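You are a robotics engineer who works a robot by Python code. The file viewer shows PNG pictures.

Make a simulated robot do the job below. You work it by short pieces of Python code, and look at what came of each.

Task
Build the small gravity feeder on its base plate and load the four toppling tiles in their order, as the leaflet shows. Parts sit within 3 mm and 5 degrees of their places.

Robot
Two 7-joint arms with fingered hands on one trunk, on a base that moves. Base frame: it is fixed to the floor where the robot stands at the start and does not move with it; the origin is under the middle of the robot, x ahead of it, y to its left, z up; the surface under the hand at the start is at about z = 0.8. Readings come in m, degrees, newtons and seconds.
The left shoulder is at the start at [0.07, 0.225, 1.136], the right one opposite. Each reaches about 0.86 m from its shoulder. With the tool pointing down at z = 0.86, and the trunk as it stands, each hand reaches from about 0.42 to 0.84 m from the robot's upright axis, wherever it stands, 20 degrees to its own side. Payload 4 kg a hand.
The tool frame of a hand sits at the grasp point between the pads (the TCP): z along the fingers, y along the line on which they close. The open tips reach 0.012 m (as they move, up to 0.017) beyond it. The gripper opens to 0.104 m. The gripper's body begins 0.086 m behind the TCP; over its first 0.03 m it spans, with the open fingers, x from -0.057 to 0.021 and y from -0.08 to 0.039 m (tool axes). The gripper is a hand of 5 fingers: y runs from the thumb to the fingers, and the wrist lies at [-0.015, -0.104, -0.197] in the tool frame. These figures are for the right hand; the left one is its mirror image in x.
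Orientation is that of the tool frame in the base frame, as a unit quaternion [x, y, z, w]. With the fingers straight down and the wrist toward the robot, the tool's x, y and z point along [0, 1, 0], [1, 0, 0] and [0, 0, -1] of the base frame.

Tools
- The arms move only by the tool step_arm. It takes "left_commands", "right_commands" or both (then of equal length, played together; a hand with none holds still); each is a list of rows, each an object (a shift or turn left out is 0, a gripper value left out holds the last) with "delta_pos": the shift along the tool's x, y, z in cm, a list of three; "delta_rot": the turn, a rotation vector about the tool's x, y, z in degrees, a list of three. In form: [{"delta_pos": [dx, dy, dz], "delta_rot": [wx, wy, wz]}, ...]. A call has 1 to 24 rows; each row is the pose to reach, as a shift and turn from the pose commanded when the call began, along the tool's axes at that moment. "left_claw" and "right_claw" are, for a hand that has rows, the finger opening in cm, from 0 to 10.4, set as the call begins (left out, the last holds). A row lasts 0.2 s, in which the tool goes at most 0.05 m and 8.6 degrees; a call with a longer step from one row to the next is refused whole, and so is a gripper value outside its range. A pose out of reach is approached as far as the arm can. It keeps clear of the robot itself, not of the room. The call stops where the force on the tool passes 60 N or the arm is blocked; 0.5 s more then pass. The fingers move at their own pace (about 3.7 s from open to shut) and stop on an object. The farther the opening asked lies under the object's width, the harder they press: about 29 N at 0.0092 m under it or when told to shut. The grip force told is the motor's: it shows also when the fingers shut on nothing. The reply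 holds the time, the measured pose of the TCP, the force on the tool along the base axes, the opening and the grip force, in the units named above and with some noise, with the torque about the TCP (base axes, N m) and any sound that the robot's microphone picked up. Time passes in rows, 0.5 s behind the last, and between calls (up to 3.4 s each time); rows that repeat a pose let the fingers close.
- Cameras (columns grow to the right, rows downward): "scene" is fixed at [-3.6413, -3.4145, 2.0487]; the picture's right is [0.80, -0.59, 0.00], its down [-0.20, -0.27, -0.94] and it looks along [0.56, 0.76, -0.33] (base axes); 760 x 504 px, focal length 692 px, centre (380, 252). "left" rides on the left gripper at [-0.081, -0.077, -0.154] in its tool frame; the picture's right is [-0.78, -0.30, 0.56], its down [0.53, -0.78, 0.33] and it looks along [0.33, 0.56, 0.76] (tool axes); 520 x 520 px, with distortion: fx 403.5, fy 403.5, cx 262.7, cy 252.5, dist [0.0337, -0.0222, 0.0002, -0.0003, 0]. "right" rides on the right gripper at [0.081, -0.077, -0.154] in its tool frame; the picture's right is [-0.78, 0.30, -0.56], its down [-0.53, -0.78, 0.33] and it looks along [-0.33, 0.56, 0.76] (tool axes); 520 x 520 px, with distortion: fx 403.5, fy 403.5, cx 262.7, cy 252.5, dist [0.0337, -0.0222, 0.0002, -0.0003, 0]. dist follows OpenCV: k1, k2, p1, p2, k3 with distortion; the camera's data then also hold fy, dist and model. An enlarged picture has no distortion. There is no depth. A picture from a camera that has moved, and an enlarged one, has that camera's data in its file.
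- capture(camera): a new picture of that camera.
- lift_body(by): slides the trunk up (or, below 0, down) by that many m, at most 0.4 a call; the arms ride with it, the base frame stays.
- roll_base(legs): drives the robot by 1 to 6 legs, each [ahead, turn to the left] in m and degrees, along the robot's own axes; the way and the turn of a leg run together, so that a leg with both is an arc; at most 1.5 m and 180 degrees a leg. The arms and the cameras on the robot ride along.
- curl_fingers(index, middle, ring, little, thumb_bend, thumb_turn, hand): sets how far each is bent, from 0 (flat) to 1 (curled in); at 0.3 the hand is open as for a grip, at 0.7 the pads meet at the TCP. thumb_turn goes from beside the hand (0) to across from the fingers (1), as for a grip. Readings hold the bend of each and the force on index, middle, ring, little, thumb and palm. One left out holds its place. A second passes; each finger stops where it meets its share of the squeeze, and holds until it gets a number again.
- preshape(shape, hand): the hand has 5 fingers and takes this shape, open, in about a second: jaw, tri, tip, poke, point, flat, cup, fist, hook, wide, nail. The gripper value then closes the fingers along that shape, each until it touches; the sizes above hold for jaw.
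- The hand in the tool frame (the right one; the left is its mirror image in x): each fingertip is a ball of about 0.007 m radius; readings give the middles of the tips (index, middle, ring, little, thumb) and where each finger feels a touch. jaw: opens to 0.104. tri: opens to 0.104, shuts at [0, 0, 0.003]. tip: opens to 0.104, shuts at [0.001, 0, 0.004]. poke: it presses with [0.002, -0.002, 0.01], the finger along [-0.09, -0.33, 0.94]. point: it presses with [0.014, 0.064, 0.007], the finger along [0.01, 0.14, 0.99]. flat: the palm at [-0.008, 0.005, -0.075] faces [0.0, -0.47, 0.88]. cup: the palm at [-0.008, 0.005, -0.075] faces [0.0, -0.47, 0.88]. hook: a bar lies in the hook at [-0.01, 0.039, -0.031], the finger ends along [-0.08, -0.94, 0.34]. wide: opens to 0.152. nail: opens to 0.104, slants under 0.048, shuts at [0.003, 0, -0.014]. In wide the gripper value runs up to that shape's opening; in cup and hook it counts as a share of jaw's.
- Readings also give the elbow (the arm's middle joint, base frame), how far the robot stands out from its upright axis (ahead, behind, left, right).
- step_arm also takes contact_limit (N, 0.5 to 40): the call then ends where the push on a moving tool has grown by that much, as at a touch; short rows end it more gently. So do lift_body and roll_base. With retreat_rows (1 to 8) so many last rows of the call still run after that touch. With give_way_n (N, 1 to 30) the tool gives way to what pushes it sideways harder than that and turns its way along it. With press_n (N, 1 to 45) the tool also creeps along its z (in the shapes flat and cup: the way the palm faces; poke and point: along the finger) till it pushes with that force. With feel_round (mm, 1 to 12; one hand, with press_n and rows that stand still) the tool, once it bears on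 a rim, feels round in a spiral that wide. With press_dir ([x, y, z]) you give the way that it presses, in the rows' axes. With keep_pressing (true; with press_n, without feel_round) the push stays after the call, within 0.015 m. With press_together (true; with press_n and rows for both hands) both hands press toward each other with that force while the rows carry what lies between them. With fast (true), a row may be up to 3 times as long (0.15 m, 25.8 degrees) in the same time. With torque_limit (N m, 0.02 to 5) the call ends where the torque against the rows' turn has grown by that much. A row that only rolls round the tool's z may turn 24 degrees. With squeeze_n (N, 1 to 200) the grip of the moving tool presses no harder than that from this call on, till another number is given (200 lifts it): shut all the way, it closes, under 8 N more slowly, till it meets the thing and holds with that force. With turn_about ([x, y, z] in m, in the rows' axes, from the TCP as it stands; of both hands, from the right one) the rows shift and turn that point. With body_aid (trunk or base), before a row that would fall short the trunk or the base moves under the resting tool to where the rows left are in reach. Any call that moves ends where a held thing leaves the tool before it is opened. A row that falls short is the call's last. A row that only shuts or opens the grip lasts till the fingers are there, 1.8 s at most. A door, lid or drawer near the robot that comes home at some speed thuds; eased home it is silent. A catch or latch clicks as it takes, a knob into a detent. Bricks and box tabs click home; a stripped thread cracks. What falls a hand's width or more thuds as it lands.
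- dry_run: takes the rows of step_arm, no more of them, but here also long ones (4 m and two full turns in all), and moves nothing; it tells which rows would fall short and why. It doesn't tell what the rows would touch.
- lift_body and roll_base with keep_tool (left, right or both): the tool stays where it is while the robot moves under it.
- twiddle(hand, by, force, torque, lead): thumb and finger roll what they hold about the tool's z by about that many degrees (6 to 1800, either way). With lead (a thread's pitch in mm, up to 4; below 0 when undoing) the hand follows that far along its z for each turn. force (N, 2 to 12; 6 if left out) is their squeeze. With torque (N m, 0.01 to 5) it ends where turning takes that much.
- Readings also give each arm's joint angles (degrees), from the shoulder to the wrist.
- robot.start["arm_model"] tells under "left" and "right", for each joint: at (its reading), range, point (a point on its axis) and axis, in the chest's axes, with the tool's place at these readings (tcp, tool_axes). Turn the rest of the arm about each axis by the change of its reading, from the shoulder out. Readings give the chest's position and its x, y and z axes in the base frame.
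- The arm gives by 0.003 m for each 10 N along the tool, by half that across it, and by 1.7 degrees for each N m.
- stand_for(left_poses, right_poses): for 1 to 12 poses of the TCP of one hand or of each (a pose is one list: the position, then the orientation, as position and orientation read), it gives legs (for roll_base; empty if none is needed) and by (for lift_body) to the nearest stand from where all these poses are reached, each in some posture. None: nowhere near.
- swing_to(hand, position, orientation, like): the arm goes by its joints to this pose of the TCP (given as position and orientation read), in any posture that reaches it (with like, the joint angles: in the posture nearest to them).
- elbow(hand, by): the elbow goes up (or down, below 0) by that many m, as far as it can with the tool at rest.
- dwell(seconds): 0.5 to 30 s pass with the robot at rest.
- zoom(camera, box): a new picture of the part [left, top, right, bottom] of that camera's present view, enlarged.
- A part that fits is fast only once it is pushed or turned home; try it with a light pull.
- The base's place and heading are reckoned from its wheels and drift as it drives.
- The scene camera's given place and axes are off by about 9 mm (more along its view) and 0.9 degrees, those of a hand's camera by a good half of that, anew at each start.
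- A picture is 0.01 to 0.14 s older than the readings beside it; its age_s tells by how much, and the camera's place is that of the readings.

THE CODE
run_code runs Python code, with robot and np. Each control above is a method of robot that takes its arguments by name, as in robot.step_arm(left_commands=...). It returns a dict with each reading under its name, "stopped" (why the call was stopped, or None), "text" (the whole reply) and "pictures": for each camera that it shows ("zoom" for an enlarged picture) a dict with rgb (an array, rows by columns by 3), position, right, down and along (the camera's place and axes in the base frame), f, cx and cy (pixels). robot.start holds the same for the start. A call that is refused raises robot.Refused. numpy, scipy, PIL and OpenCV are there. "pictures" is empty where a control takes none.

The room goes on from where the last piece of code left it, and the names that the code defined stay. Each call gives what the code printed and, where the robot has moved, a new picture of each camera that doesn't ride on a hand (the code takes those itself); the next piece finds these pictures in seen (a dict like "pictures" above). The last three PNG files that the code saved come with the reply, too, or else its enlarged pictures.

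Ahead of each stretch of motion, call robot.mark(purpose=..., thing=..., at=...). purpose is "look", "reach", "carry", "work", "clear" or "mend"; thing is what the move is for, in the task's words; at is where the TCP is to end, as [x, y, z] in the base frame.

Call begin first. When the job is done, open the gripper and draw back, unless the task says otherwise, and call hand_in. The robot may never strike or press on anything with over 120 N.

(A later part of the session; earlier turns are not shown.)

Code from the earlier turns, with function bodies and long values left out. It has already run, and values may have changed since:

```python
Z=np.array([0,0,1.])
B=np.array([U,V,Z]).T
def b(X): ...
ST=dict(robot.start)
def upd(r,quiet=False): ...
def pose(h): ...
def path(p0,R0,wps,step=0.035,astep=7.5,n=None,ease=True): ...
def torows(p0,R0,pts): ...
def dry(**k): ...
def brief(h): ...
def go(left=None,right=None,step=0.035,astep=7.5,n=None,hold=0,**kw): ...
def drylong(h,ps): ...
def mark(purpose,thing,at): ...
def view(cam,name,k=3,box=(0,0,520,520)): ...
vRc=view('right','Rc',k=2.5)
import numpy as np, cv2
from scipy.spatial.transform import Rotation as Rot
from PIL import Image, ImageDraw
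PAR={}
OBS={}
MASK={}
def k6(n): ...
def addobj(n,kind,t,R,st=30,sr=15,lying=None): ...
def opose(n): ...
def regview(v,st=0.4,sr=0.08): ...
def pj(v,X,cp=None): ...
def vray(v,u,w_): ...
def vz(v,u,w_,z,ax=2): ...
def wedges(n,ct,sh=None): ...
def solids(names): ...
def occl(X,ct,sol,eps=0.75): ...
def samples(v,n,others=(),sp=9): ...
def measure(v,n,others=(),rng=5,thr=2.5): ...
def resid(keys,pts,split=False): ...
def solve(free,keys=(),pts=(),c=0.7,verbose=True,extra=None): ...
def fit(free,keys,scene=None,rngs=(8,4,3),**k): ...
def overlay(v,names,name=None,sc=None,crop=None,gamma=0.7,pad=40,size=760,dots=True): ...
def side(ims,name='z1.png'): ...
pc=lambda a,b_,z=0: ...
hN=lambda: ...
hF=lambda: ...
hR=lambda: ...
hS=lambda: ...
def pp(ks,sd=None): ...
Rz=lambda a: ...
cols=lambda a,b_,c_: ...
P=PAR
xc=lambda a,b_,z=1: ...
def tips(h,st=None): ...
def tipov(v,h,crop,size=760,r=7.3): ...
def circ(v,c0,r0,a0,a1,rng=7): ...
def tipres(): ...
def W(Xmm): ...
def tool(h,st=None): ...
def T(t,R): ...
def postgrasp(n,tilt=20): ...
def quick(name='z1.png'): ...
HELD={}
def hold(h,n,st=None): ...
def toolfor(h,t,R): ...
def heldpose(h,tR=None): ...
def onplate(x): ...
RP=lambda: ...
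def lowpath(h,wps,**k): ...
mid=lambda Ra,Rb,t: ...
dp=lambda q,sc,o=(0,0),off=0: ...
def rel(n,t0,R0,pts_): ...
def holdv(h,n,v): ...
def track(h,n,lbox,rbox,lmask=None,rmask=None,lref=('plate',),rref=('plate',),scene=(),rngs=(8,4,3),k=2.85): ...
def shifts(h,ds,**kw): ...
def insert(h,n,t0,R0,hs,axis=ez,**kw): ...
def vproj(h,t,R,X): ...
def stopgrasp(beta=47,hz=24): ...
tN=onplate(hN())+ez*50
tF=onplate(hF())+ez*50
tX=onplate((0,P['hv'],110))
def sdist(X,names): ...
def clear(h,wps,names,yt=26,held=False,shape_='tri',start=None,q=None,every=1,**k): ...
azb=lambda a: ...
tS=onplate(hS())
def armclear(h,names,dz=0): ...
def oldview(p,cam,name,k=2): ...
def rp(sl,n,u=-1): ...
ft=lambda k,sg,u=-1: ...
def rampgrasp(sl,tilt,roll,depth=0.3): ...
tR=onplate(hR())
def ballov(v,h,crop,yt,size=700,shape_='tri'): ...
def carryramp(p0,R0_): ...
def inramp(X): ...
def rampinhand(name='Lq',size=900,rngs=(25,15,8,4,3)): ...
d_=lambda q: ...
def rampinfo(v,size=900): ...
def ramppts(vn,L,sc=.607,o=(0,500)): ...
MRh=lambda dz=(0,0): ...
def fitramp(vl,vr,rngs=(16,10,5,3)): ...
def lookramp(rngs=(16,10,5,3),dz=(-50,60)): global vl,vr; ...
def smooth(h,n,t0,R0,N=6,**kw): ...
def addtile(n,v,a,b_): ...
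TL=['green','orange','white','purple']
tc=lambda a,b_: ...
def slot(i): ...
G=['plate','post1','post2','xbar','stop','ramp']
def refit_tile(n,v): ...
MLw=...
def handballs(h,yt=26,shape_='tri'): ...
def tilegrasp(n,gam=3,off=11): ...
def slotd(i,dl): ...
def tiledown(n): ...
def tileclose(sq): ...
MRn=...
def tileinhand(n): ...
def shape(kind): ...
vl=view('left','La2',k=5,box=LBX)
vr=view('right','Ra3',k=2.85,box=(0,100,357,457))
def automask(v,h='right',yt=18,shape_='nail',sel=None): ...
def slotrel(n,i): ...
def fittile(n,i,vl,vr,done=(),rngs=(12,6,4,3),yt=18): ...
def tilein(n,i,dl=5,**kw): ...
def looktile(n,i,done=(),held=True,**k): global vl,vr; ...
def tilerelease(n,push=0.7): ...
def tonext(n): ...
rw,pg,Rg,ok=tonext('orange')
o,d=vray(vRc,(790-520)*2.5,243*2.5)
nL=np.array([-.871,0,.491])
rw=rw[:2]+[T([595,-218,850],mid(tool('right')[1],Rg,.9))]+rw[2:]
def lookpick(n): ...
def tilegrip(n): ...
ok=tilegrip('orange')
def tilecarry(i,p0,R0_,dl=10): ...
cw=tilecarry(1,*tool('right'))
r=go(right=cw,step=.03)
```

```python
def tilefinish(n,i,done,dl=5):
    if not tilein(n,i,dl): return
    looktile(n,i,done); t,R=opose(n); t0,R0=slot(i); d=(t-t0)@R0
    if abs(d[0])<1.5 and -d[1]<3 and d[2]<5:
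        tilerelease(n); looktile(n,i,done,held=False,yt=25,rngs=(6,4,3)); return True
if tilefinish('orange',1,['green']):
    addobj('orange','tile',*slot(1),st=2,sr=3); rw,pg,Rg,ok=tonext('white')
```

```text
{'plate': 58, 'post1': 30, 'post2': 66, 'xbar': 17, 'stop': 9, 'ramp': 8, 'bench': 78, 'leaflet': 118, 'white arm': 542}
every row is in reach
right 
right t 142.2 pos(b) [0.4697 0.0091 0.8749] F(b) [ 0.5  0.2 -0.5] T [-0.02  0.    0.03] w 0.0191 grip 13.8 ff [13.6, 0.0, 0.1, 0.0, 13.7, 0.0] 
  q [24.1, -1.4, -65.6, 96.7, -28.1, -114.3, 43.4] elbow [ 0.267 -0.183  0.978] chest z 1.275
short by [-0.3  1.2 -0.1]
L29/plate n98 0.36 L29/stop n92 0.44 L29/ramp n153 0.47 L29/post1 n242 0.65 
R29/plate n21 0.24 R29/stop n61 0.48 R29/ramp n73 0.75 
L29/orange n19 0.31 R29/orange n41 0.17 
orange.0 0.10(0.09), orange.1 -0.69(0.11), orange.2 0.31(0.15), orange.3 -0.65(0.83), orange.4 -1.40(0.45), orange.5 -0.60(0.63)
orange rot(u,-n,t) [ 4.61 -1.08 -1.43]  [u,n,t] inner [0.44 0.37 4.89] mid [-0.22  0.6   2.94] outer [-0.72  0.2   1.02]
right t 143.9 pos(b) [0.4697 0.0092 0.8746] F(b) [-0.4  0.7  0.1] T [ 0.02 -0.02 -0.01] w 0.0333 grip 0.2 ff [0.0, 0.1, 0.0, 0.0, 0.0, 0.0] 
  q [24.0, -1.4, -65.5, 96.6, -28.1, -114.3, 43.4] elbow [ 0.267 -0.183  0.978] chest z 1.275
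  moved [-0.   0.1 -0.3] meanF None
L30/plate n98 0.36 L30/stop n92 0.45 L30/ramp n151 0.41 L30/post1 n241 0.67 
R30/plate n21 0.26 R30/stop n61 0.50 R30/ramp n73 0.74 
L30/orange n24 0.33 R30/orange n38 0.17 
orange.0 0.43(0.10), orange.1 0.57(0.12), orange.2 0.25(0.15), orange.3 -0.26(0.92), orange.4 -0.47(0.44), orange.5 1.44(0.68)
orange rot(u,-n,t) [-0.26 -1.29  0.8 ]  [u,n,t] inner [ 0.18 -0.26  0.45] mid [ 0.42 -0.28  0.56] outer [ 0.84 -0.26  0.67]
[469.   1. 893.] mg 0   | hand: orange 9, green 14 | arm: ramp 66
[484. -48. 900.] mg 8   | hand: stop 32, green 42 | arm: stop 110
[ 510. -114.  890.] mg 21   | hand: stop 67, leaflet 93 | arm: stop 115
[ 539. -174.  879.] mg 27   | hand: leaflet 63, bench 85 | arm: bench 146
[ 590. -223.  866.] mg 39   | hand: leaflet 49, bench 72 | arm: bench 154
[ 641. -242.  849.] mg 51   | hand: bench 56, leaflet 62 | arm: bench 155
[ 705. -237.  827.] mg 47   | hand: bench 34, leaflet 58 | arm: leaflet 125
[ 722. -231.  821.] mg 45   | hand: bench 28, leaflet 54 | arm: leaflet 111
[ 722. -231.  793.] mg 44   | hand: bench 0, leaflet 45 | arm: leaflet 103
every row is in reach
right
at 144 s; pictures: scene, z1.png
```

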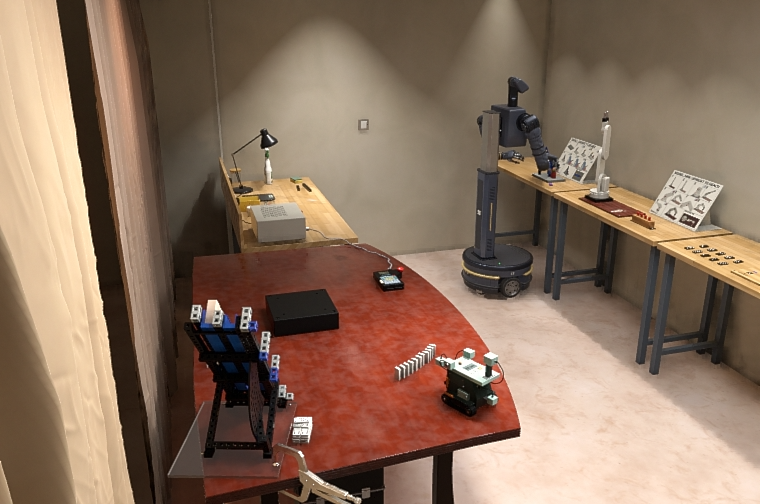

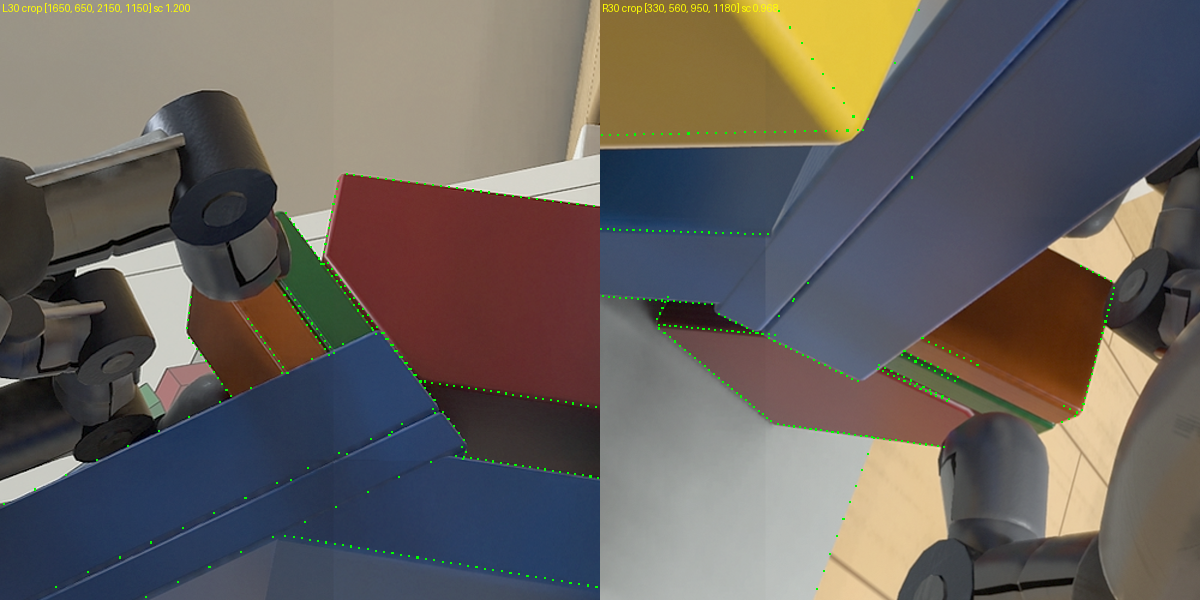

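```python
mark('reach','white tile',W(pg)); r=go(right=rw); lookpick('white'); a=np.array(Image.open('z1.png'))
good=not r['stopped'] and np.hypot(PAR['white.0'],PAR['white.1'])<5 and len(OBS[('Rpwhite','white')][0])>60
if good:
    ok=tilegrip('white'); print(ok); side([a,np.array(Image.open('z1.png'))])
    cw=tilecarry(2,*tool('right')); cw[-2]=(cw[-2][0]+Z*0.003,cw[-2][1]); q=clear('right',cw,G+['green','orange'],yt=18,shape_='nail',held=True,step=.03); r=dry(right=cw,step=.03)
    for dl in (10,7,5): drylong('right',path(*pose('right'),cw,step=.03)+[T(*toolfor('right',*slotd(2,dl)))])
```

```text
right t 147.2 pos(b) [ 0.7223 -0.232   0.8209] F(b) [-0.1  0.4  0.3] T [ 0.    0.   -0.01] w 0.0333 grip 0.0 ff [0.0, 0.0, 0.1, 0.0, 0.0, 0.0] 
  q [35.8, 23.5, -27.0, 62.7, 35.4, -52.9, 2.0] elbow [ 0.322 -0.334  1.037] chest z 1.2751
  err mm [ 0.2 -0.6 -0.4] deg [-0.18  0.37 -0.18]
right joints allow a turn about the tool's z of: [100.0, -50.0]
Rpwhite/white n102 0.59 
white.0 0.95, white.1 1.32, white.2 0.00, white.3 0.00, white.4 -0.00, white.5 0.04
right t 149.6 pos(b) [ 0.7239 -0.2287  0.7937] F(b) [-0.4 -0.5  1.8] T [-0.01 -0.    0.  ] w 0.0336 grip 0.1 ff [1.5, 0.0, 0.0, 0.1, 0.5, 0.1] 
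  q [35.2, 21.9, -27.3, 57.9, 36.1, -47.7, -0.8] elbow [ 0.32  -0.322  1.034] chest z 1.2751
[0.8075 1.4478 0.3815] [0.0022, 0.0247, -0.0139] [0.0015, -0.0248, -0.0154] [[0.0055, 0.0195, -0.0062], None, None, None, [-0.0026, -0.026, -0.0076]]
tips in tile [[25.7, -9.4, 3.9], [-23.8, -10.4, 5.1]]
right t 151.4 pos(b) [ 0.7235 -0.2289  0.7935] F(b) [ 0.  -0.4  3.5] T [ 0.03 -0.02 -0.05] w 0.0192 grip 13.5 ff [13.5, 0.0, 0.0, 0.0, 13.7, 0.1] 
  q [35.2, 21.9, -27.3, 57.8, 36.1, -47.6, -0.9] elbow [ 0.32  -0.322  1.034] chest z 1.2748
[0.0038, 0.017, -0.0144] [0.0029, -0.0196, -0.0145] [[0.0007, 0.0119, -0.0102], None, None, None, [0.0008, -0.0136, -0.0112]]
[[ 739.5371 -222.6733  808.1804]
 [ 703.8144 -230.6884  808.0178]]
Rq/white n87 0.80 
tips in tile [[17.4, -8.7, 4.3], [-19.2, -8.5, 4.1]]
True
[ 722. -229.  810.] mg 46   | hand: bench 17, leaflet 51 | arm: leaflet 107 | part: bench 17
[ 711. -230.  825.] mg 48   | hand: bench 32, leaflet 51 | arm: leaflet 117 | part: bench 31
[ 684. -232.  832.] mg 51   | hand: bench 39, leaflet 53 | arm: leaflet 136 | part: bench 38
[ 648. -234.  837.] mg 55   | hand: bench 44, leaflet 54 | arm: leaflet 162 | part: bench 43
[ 613. -234.  842.] mg 48   | hand: bench 49, leaflet 57 | arm: bench 164 | part: leaflet 46
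[ 589. -228.  848.] mg 41   | hand: leaflet 54, bench 55 | arm: bench 167 | part: bench 52
[ 571. -213.  857.] mg 36   | hand: leaflet 51, bench 64 | arm: bench 165 | part: bench 59
[ 553. -192.  868.] mg 31   | hand: leaflet 56, bench 74 | arm: stop 151 | part: bench 68
[ 535. -166.  878.] mg 27   | hand: leaflet 71, bench 84 | arm: stop 144 | part: bench 76
[ 521. -141.  886.] mg 24   | hand: stop 86, leaflet 87 | arm: stop 130 | part: bench 82
[ 509. -115.  894.] mg 17   | hand: stop 68, bench 99 | arm: stop 119 | part: stop 67
[498. -88. 901.] mg 11   | hand: stop 53, ramp 77 | arm: stop 107 | part: stop 40
[486. -61. 907.] mg 7   | hand: stop 39, green 56 | arm: stop 109 | part: stop 26
[476. -34. 911.] mg 4   | hand: orange 38, green 38 | arm: stop 114 | part: orange 11
[469. -10. 908.] mg 4   | hand: orange 21, green 26 | arm: ramp 94 | part: orange 11
[470.   3. 898.] mg 7   | hand: orange 11, green 18 | arm: ramp 78 | part: ramp 6
[16] every row is in reach
right fingertips at the last pose, as now bent (base frame): [[0.461, -0.155, 0.908], [0.445, -0.14, 0.95], [0.438, -0.15, 0.964], [0.435, -0.157, 0.974], [0.429, -0.142, 0.909]]
every row is in reach
right 
every row is in reach
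right 
every row is in reach
right
at 151 s; pictures: scene, z1.png
```

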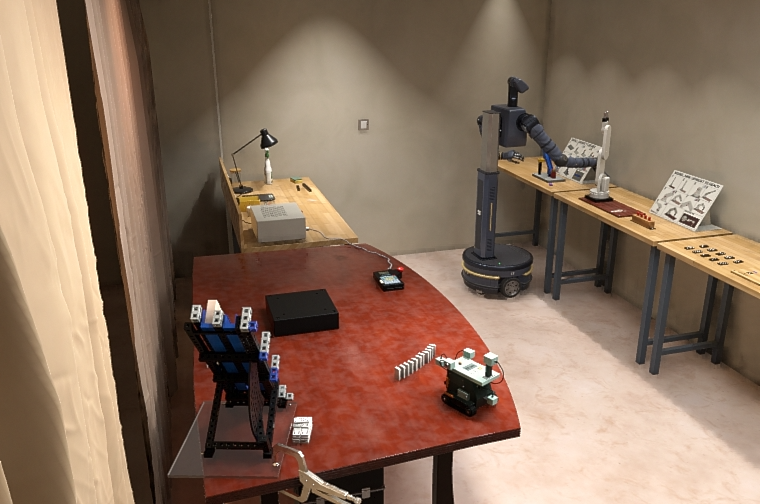

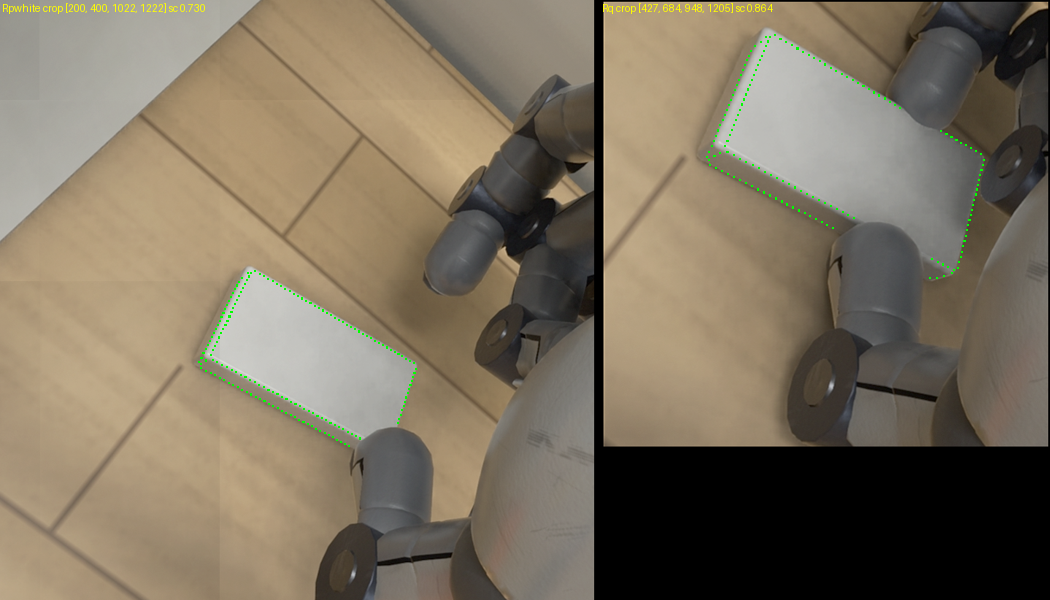

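```python
mark('carry','white tile',W(toolfor('right',*slot(2))[0]))
r=go(right=cw,step=.03); print(r.get('right_touch'))
if not r['stopped']: looktile('white',2,['green','orange'],rngs=(18,12,8,5,4,3))
```

```text
right t 155.1 pos(b) [0.4717 0.0034 0.8959] F(b) [ 0.3  0.1 -0.6] T [0.02 0.02 0.  ] w 0.0176 grip 13.7 ff [12.2, 0.0, 0.0, 0.0, 12.3, 0.1] 
  q [19.9, -2.0, -59.2, 103.0, -32.2, -113.1, 38.9] elbow [ 0.249 -0.184  0.968] chest z 1.2752
  err mm [ 1.5  0.6 -2.6] deg [ 0.03 -0.09 -0.3 ]
right joints allow a turn about the tool's z of: [10.0, -220.0]
[[0.0027, 0.011, -0.0097], None, None, None, [0.0029, -0.0128, -0.0111]]
L31/plate n100 0.32 L31/stop n92 0.49 L31/ramp n147 0.44 L31/post1 n242 0.63 
R31/plate n27 0.13 R31/stop n75 0.46 R31/ramp n97 0.36 
L31/white n43 0.70 R31/white n116 0.54 
white.0 -1.19(0.06), white.1 1.85(0.09), white.2 0.04(0.07), white.3 -0.35(0.32), white.4 -2.72(0.35), white.5 -1.94(0.29)
white rot(u,-n,t) [ 9.71 -1.03 -3.45]  [u,n,t] inner [ 1.88 19.26 12.86] mid [ 0.39 19.55  8.74] outer [-0.92 18.49  4.74]
at 155 s; pictures: scene, z1.png
```

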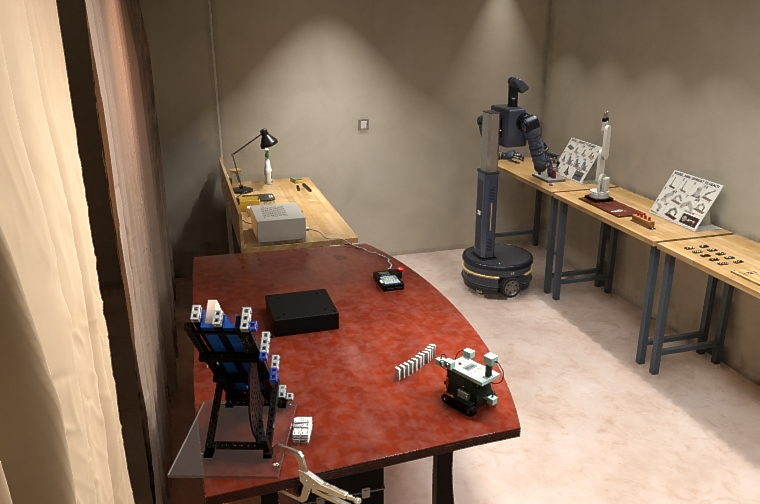

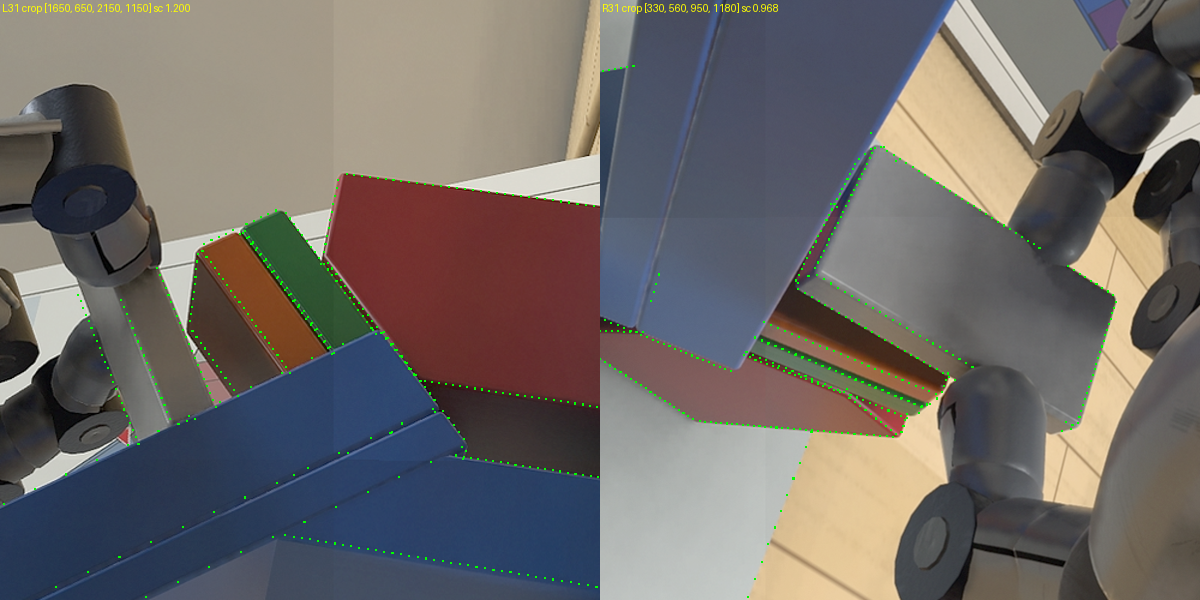

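```python
def tilepts(n,i,L,done):
    Xs=[(11.6,23.6,3.8),(-11.6,23.6,3.8),(11.6,-23.6,3.8),(-11.6,-23.6,3.8),(-11.6,23.6,-3.6)]
    solve(k6(n),[(vl['name'],n)],pts=[(vr['name'],n,x,dp(q,.968,(330,560),600)) for x,q in zip(Xs,L) if q],c=2); slotrel(n,i)
tilepts('white',2,[(875,146),(817,272),(1116,296),(1080,422),(797,288)],[])
fit(k6('white'),[(vl['name'],'white'),(vr['name'],'white')],scene=G+TL,rngs=(8,4,3)); slotrel('white',2)
side([overlay(vl,G+['white'],crop=(1690,840,1890,1040),size=700,gamma=.8),overlay(vr,G+['white'],crop=(510,690,890,1070),size=700,gamma=.8)])
```

```text
L31/white n43 0.25 [[1.6, 0.4], [0.1, 1.6], [-2.3, -1.1], [-3.3, 0.6], [0.4, -1.1]]
white rot(u,-n,t) [10.71 -0.3  -2.27]  [u,n,t] inner [ 1.72 19.18 12.93] mid [ 0.75 19.48  8.4 ] outer [-0.14 18.3   4.01]
L31/white n43 0.71 R31/white n116 0.54 
white rot(u,-n,t) [ 9.71 -1.03 -3.45]  [u,n,t] inner [ 1.88 19.26 12.86] mid [ 0.39 19.55  8.75] outer [-0.92 18.49  4.75]
at 155 s; pictures: z1.png
```

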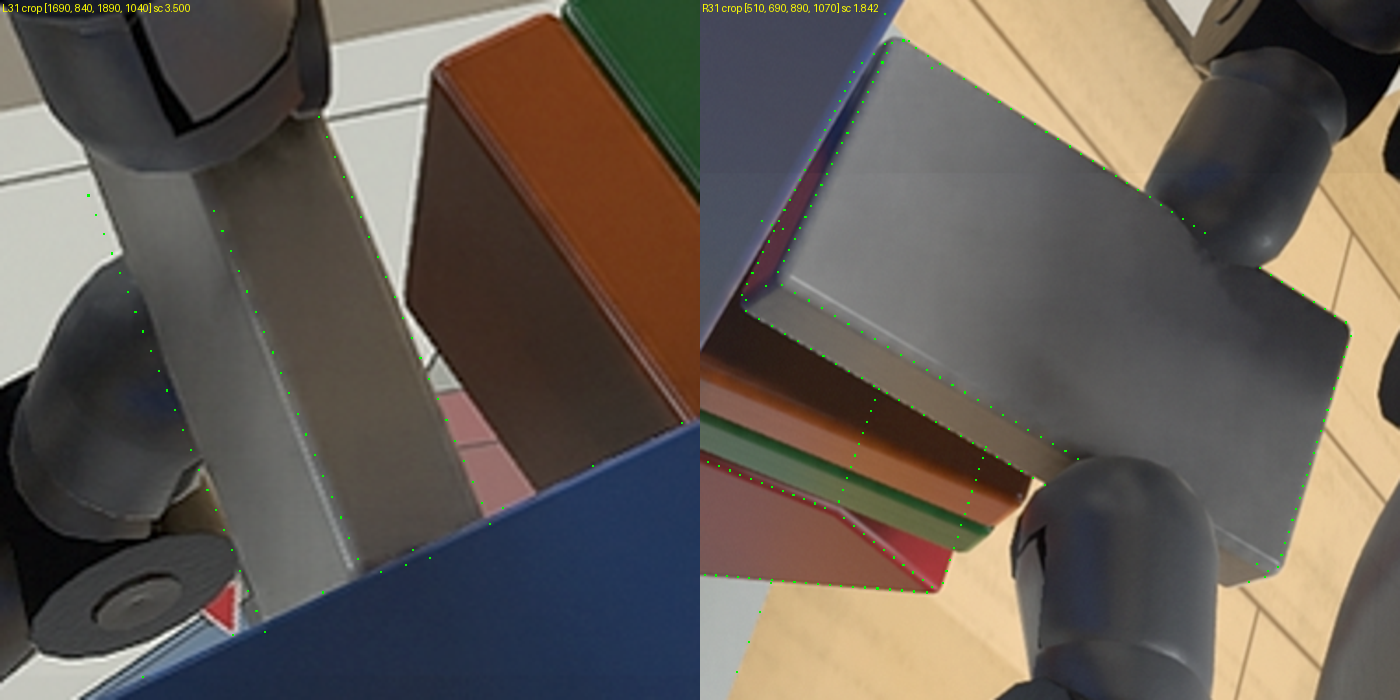

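```python
for v_ in (vl,vr): measure(v_,'white',G+TL,6)
solve(k6('white'),[(vl['name'],'white'),(vr['name'],'white')],c=3); slotrel('white',2)
if tilefinish('white',2,['green','orange']):
    addobj('white','tile',*slot(2),st=2,sr=3); rw,pg,Rg,ok=tonext('purple')
```

```text
L31/white n43 0.71 R31/white n120 0.81 
white rot(u,-n,t) [ 9.74 -0.46 -3.61]  [u,n,t] inner [ 2.02 19.37 12.68] mid [ 0.48 19.65  8.56] outer [-0.95 18.58  4.55]
{'plate': 64, 'post1': 36, 'post2': 62, 'xbar': 24, 'stop': 16, 'ramp': 6, 'bench': 84, 'leaflet': 118, 'white arm': 548}
every row is in reach
right 
STOPPED: stopped in row 5 (right hand): the force on the tool changed by as much as was asked; the commanded pose now lies on the row's line, as far along as the tool got
right t 156.5 pos(b) [0.4705 0.0042 0.8937] F(b) [ 0.7 -0.8 -0.1] T [-0.01  0.01  0.  ] w 0.0172 grip 14.3 ff [12.1, 0.0, 0.0, 0.1, 12.1, 0.0] 
  q [22.3, -1.8, -61.2, 100.5, -29.5, -114.4, 36.5] elbow [ 0.257 -0.184  0.976] chest z 1.277
short by [-1.3 -9.5 13.3]
L32/plate n99 0.33 L32/stop n91 0.46 L32/ramp n149 0.58 L32/post1 n243 0.63 
R32/plate n36 0.12 R32/stop n64 0.24 R32/ramp n103 0.34 
L32/white n42 0.32 R32/white n81 0.23 
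white.0 1.19(0.06), white.1 -1.04(0.10), white.2 -1.16(0.05), white.3 1.84(0.33), white.4 1.62(0.26), white.5 1.66(0.29)
white rot(u,-n,t) [7.6  0.03 2.7 ]  [u,n,t] inner [-1.35 16.65  8.25] mid [-0.2  16.95  5.04] outer [ 0.91 16.18  1.9 ]
at 156 s; pictures: scene, z1.png
```

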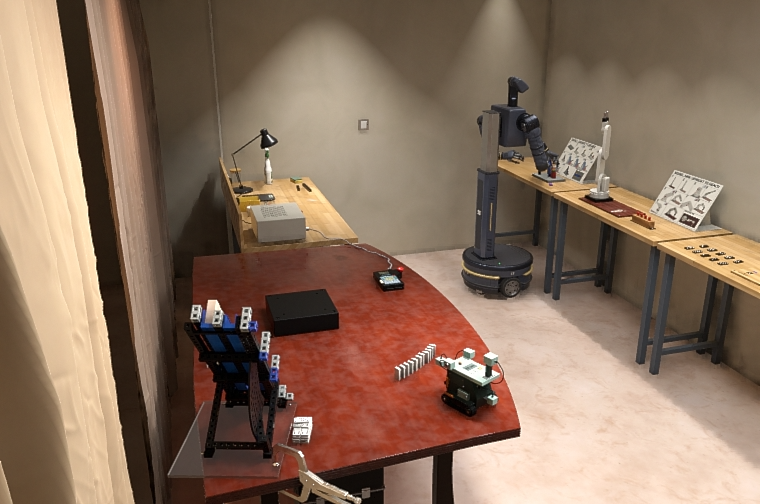

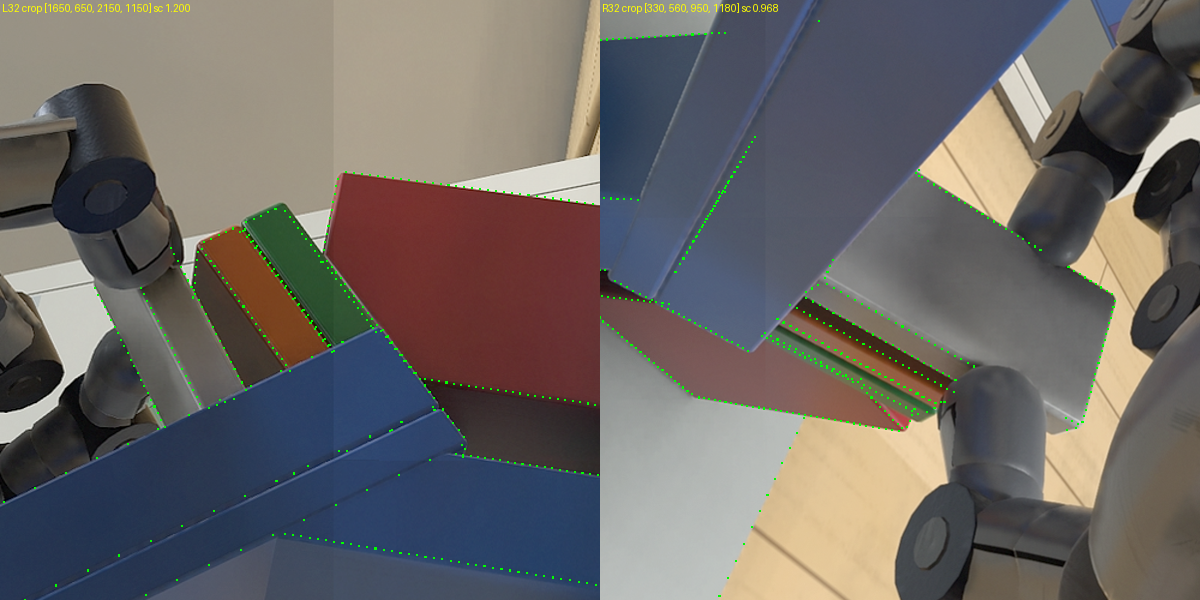

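```python
def remeasure(done,n=None,i=None):
    a,b_=vl['name'],vr['name']; S=G+list(done)+([n] if n else [])
    KA=[(a,x) for x in('plate','stop','ramp','post1')]; KB=[(b_,x) for x in('plate','stop','ramp')]
    t,R=opose('ramp'); addobj('ramp','ramp',t,R,st=[.4,.4,.2],sr=[.3,.7,.7])
    fit(k6('ramp')+k6('stop')+k6(a)+k6(b_),KA+KB,scene=S,rngs=(7,4,3)); rel('ramp',tR,RP(),[(0,0,0),(0,92,120)]); rel('stop',tS,RP(),[(0,0,0)])
    for j,m in enumerate(done):
        addobj(m,'tile',*slot(j),st=1,sr=[.5,1.5,1.5]); fit(k6(m),[(a,m),(b_,m)],scene=S,rngs=(7,4,3)); slotrel(m,j)
    if n: fit(k6(n),[(a,n),(b_,n)],scene=S,rngs=(6,4,3)); slotrel(n,i)
    side([overlay(vl,S,crop=(1690,780,2050,1140),size=760),overlay(vr,S,crop=(400,690,890,1180),size=760)])
remeasure(['green','orange'],'white',2)
H1_=HELD['right']; hold('right','white'); print(HELD['right'][1]-H1_[1],np.degrees(Rot.from_matrix(HELD['right'][2]@H1_[2].T).as_rotvec()))
```

```text
L32/plate n100 0.29 L32/stop n91 0.22 L32/ramp n175 0.62 L32/post1 n243 0.62 R32/plate n36 0.12 R32/stop n61 0.16 R32/ramp n104 0.56 
ramp rot err deg [ 0.04  0.11 -1.24] ('at', (0, 0, 0), array([0.07, 0.03, 0.1 ])) ('at', (0, 92, 120), array([ 2.28, -0.09,  0.16]))
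stop rot err deg [0.02 0.02 0.9 ] ('at', (0, 0, 0), array([-0.24, -0.18,  0.17]))
L32/green n41 0.57 R32/green n49 0.24 
green rot(u,-n,t) [-0.72  3.1   0.01]  [u,n,t] inner [-0.53 -0.06 -1.35] mid [-0.3  -0.11 -1.06] outer [-0.5  -0.06 -0.75]
L32/orange n35 0.33 R32/orange n46 0.27 
orange rot(u,-n,t) [-0.23 -2.73  0.3 ]  [u,n,t] inner [-0.44 -0.16  0.59] mid [-0.51 -0.18  0.68] outer [-0.2  -0.16  0.79]
L32/white n42 0.34 R32/white n82 0.23 
white rot(u,-n,t) [ 7.63 -0.54  3.45]  [u,n,t] inner [-1.11 16.58  8.25] mid [ 0.32 16.86  5.04] outer [ 1.79 16.07  1.89]
[-0.3058  1.0034  1.5211] [ 0.4784  1.8694 -2.119 ]
at 156 s; pictures: z1.png
```

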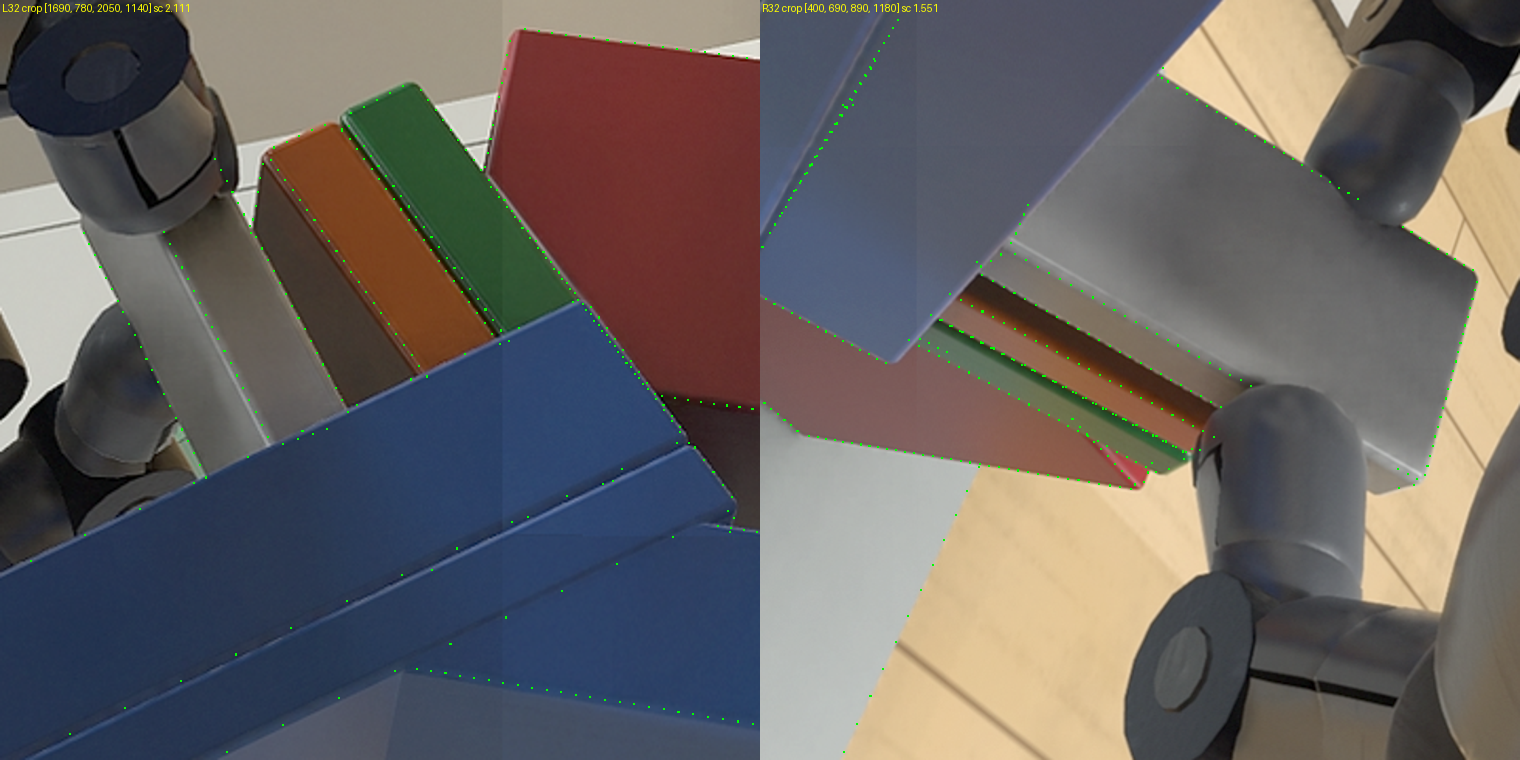

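```python
vw=view('left','Lw',k=3.6,box=(150,60,520,450)); regview(vw,st=.8,sr=.2)
for j in range(6): PAR['Lw.%d'%j]=PAR['%s.%d'%(vl['name'],j)]
MASK['Lw']=[m*3.6/2.85 for m in MLw]+automask(vw)
S=G+['green','orange','white']
fit(k6('Lw'),[('Lw','plate'),('Lw','stop')],scene=S,rngs=(6,3))
overlay(vw,S,'z1.png',crop=(540,216,1872,1620),size=1300);
```

```text
Lw/plate n185 0.30 Lw/stop n64 0.12
at 156 s; pictures: z1.png
```

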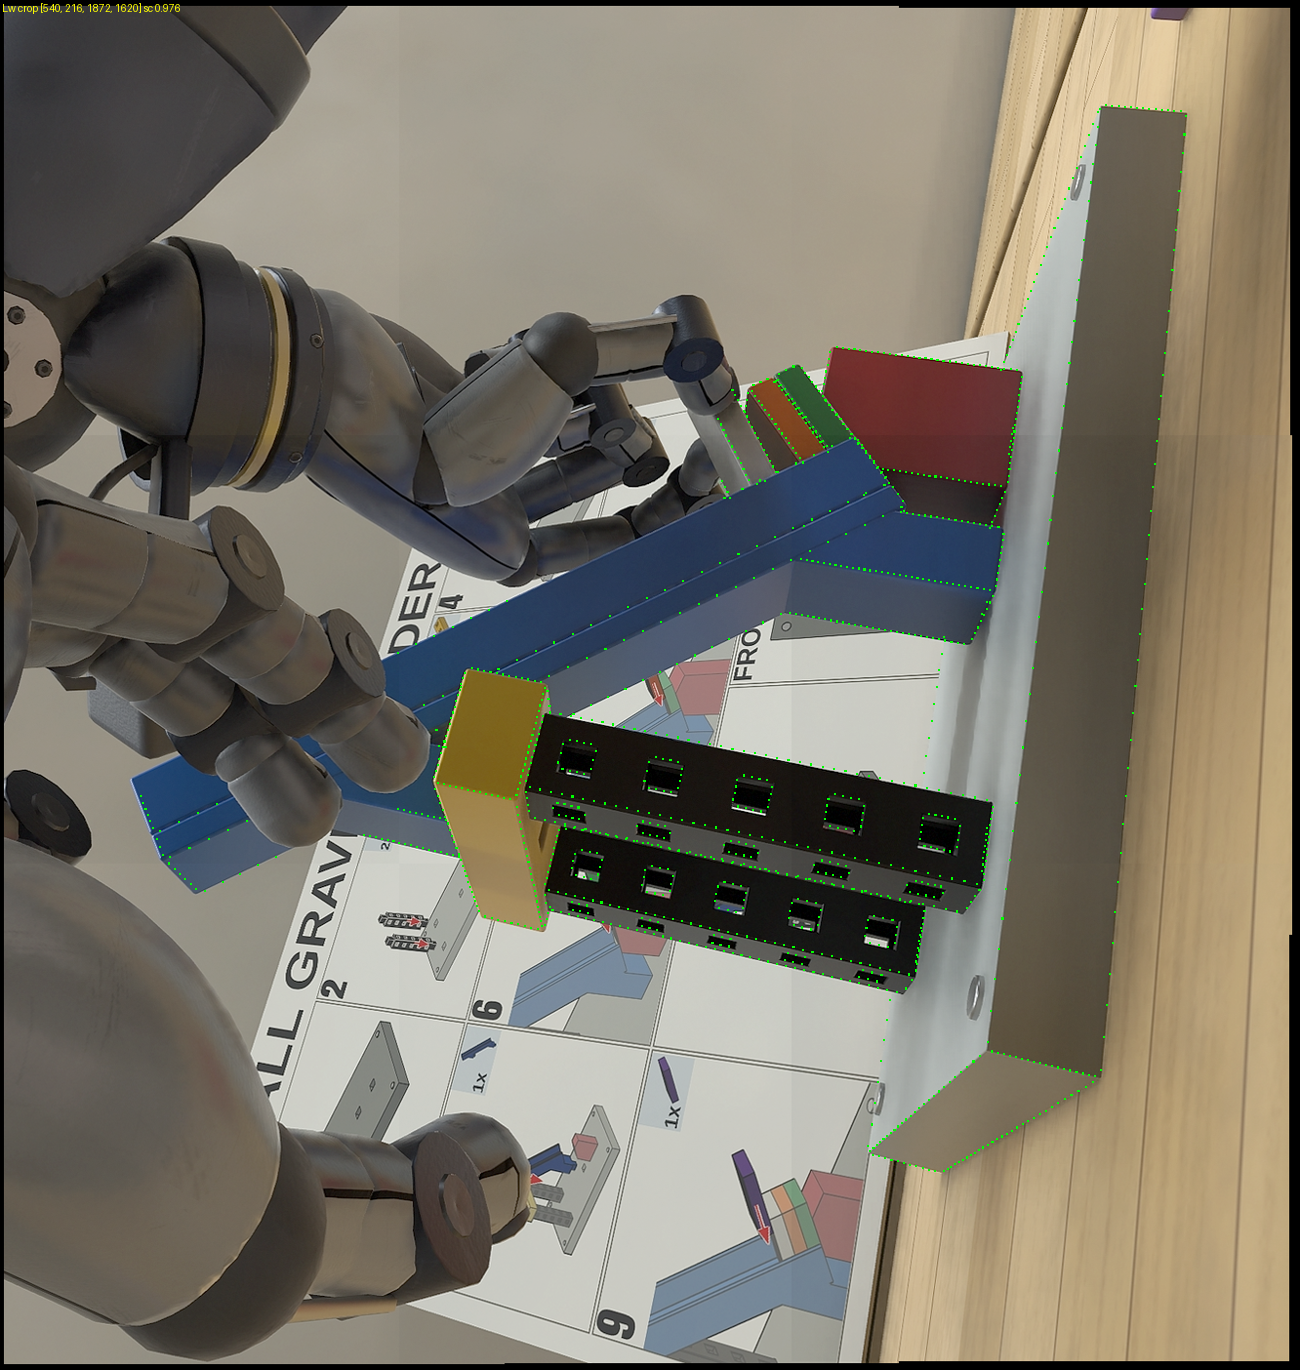

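```python
MASK['Lw']=[dp([(0,440),(220,500),(390,660),(435,760),(415,795),(345,790),(340,835),(280,850),(215,780),(170,745),(0,700)],.976,(540,216)),dp([(0,860),(280,1120),(460,1105),(540,1180),(480,1370),(0,1370)],.976,(540,216))]
a,b_=vl['name'],vr['name']
addobj('ramp','ramp',tR,RP(),st=[.4,.4,.2],sr=[.2,.5,.7]); addobj('xbar','xbar',tX,RP(),st=[1,1,.2],sr=[.3,.3,1]); addobj('post1','post',tN,RP(),st=.3,sr=[.3,.3,1]); addobj('post2','post',tF,RP(),st=.3,sr=[.3,.3,1])
KK=[('Lw',x) for x in G]+[(a,x) for x in('plate','stop','ramp','post1')]+[(b_,x) for x in('plate','stop','ramp')]
fit(sum([k6(x) for x in ['ramp','xbar','post1','post2','stop','Lw',a,b_]],[]),KK,scene=S,rngs=(6,4,3))
rel('ramp',tR,RP(),[(0,0,0),(0,92,120)]); rel('stop',tS,RP(),[(0,0,0)]); rel('xbar',tX,RP(),[(0,0,0)]); rel('post1',tN,RP(),[(0,0,0)]); rel('post2',tF,RP(),[(0,0,0)])
fit(k6('white'),[(a,'white'),(b_,'white')],scene=S,rngs=(6,4,3)); slotrel('white',2)
```

```text
Lw/plate n185 0.23 Lw/post1 n224 0.45 Lw/post2 n195 0.20 Lw/xbar n76 0.29 Lw/stop n64 0.13 Lw/ramp n210 0.48 L32/plate n99 0.28 L32/stop n91 0.24 L32/ramp n161 0.56 L32/post1 n244 0.56 R32/plate n35 0.07 R32/stop n61 0.18 R32/ramp n103 0.51 
ramp rot err deg [-0.18 -0.22 -0.97] ('at', (0, 0, 0), array([0.08, 0.26, 0.15])) ('at', (0, 92, 120), array([ 1.18,  0.61, -0.13]))
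stop rot err deg [0.02 0.02 1.06] ('at', (0, 0, 0), array([-0.21, -0.05,  0.18]))
xbar rot err deg [ 0.03  0.24 -0.09] ('at', (0, 0, 0), array([ 0.24,  0.28, -0.15]))
post1 rot err deg [-0.04  0.1   0.54] ('at', (0, 0, 0), array([0.33, 0.32, 0.07]))
post2 rot err deg [-0.04  0.01  0.03] ('at', (0, 0, 0), array([ 0.17,  0.08, -0.01]))
L32/white n42 0.36 R32/white n82 0.27 
white rot(u,-n,t) [ 7.89 -0.09  3.55]  [u,n,t] inner [-0.93 16.72  8.44] mid [ 0.57 17.    5.11] outer [ 2.04 16.17  1.86]
at 156 s; pictures: none, as the robot has not moved
```

```python
def tilein(n,i,dl=5,first=((22,5,3),(19.5,4.3,2))):
    hold('right',n); Rs=slot(i)[1]; pts_=[]
    for nn,tt,d in [*first,(18,4,2),(16.5,3.7,1.5),(14,3.3,1),(9.5,2.8,0),(5,2.3,0),(2.2,1.7,0),(0.9,1,0),(0.4,0.3,0)]:
        t,R=slotd(i,dl+d); pts_.append(T(*toolfor('right',t-Rs[:,1]*nn+Rs[:,2]*tt,R)))
    Hb=handballs('right',22,'nail'); pt,Rt=1000*b(pts_[-1][0]),B.T@pts_[-1][1]; print({n_:round((d-Hb[:,3]).min()) for n_,d in sdist(Hb[:,:3]@Rt.T+pt,G).items()})
    r=drylong('right',pts_)
    if not r['text'].startswith('every'): return False
    r=upd(robot.step_arm(right_commands=torows(*pose('right'),pts_),contact_limit=2.5)); brief('right'); print('short by',(tool('right')[0]-pt).round(1)); return True
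mark('mend','white tile',W(toolfor('right',*slot(2))[0]))
if tilein('white',2,6,first=((18.5,4.3,2),(19,4.3,2))): looktile('white',2,['green','orange'])
```

```text
{'plate': 65, 'post1': 36, 'post2': 61, 'xbar': 22, 'stop': 18, 'ramp': 6, 'bench': 85, 'leaflet': 122, 'white arm': 550}
every row is in reach
right 
right t 158.9 pos(b) [0.4698 0.0146 0.8831] F(b) [0.1 1.3 1.3] T [-0.01  0.02  0.03] w 0.0172 grip 13.8 ff [12.3, 0.1, 0.0, 0.0, 12.4, 0.1] 
  q [22.2, -4.9, -63.0, 94.3, -33.4, -114.9, 40.1] elbow [ 0.256 -0.162  0.974] chest z 1.277
short by [ 0.3 -0.3  1. ]
L33/plate n101 0.15 L33/stop n91 0.89 L33/ramp n149 0.42 L33/post1 n242 0.53 
R33/plate n21 0.11 R33/stop n53 0.57 R33/ramp n34 0.63 
L33/white n21 0.23 R33/white n38 0.30 
white.0 -0.66(0.10), white.1 0.18(0.12), white.2 -1.10(0.17), white.3 -1.10(0.91), white.4 0.10(0.51), white.5 0.39(0.65)
white rot(u,-n,t) [ 4.39  0.24 -0.01]  [u,n,t] inner [-0.17  0.65  4.34] mid [-0.16  0.88  2.49] outer [-0.19  0.5   0.67]
at 159 s; pictures: scene, z1.png
```

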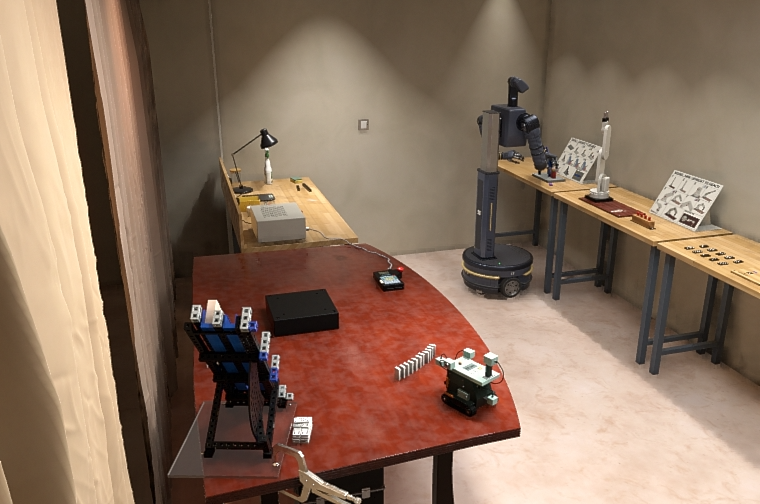

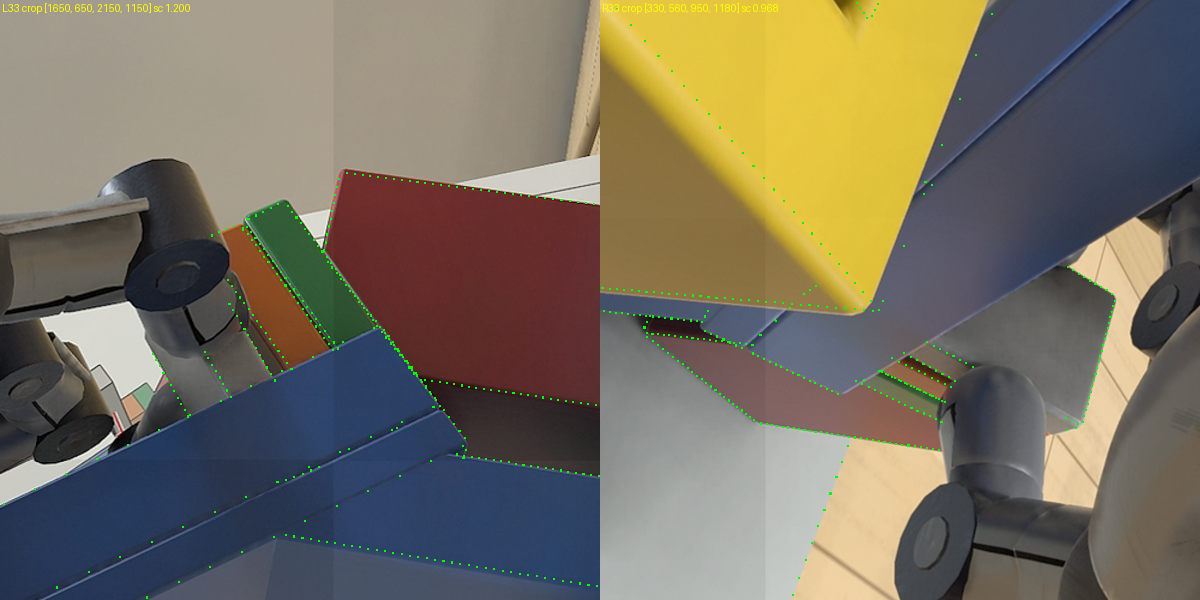

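```python
tilerelease('white',0.2); looktile('white',2,['green','orange'],held=False,yt=25,rngs=(6,4,3))
addobj('white','tile',*slot(2),st=2,sr=3); rw,pg,Rg,ok=tonext('purple')
hold('right','purple',dict(right_position=W(pg),right_orientation=Rot.from_matrix(B@Rg).as_quat()))
cw=tilecarry(3,pg,Rg); drylong('right',path(*pose('right'),rw)[1::2]+[T(pg,Rg)]+path(*T(pg,Rg),cw)+[T(*toolfor('right',*slotd(3,7)))]);
```

```text
right t 160.6 pos(b) [0.4698 0.0144 0.883 ] F(b) [-0.8 -0.4  0.1] T [-0.01 -0.    0.01] w 0.0339 grip 0.0 ff [0.1, 0.1, 0.0, 0.0, 0.0, 0.0] 
  q [22.2, -4.9, -62.9, 94.3, -33.3, -114.9, 40.1] elbow [ 0.256 -0.162  0.974] chest z 1.277
  moved [-0.1 -0.1 -0.1] meanF None
L34/plate n99 0.19 L34/stop n91 0.75 L34/ramp n149 0.41 L34/post1 n242 0.52 
R34/plate n21 0.08 R34/stop n53 0.48 R34/ramp n34 0.64 
L34/white n27 0.28 R34/white n35 0.32 
white.0 0.03(0.10), white.1 0.24(0.11), white.2 1.26(0.14), white.3 1.80(0.75), white.4 -1.24(0.42), white.5 1.53(0.56)
white rot(u,-n,t) [ 1.83 -1.9   0.4 ]  [u,n,t] inner [-0.01  0.52  1.89] mid [0.03 0.63 1.12] outer [0.34 0.49 0.36]
[470.   6. 901.] mg 0   | hand: white 9, orange 15 | arm: ramp 60
[467. -34. 907.] mg 6   | hand: ramp 35, orange 35 | arm: stop 117
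[453. -72. 894.] mg 14   | hand: stop 36, green 62 | arm: stop 129
[418. -99. 860.] mg 17   | hand: stop 58, plate 63 | arm: stop 128
[ 380. -118.  821.] mg 16   | hand: bench 28, plate 66 | arm: stop 142
[ 380. -118.  793.] mg 21   | hand: bench 0, plate 65 | arm: stop 142
every row is in reach
right 
every row is in reach
right
at 161 s; pictures: scene, z1.png
```

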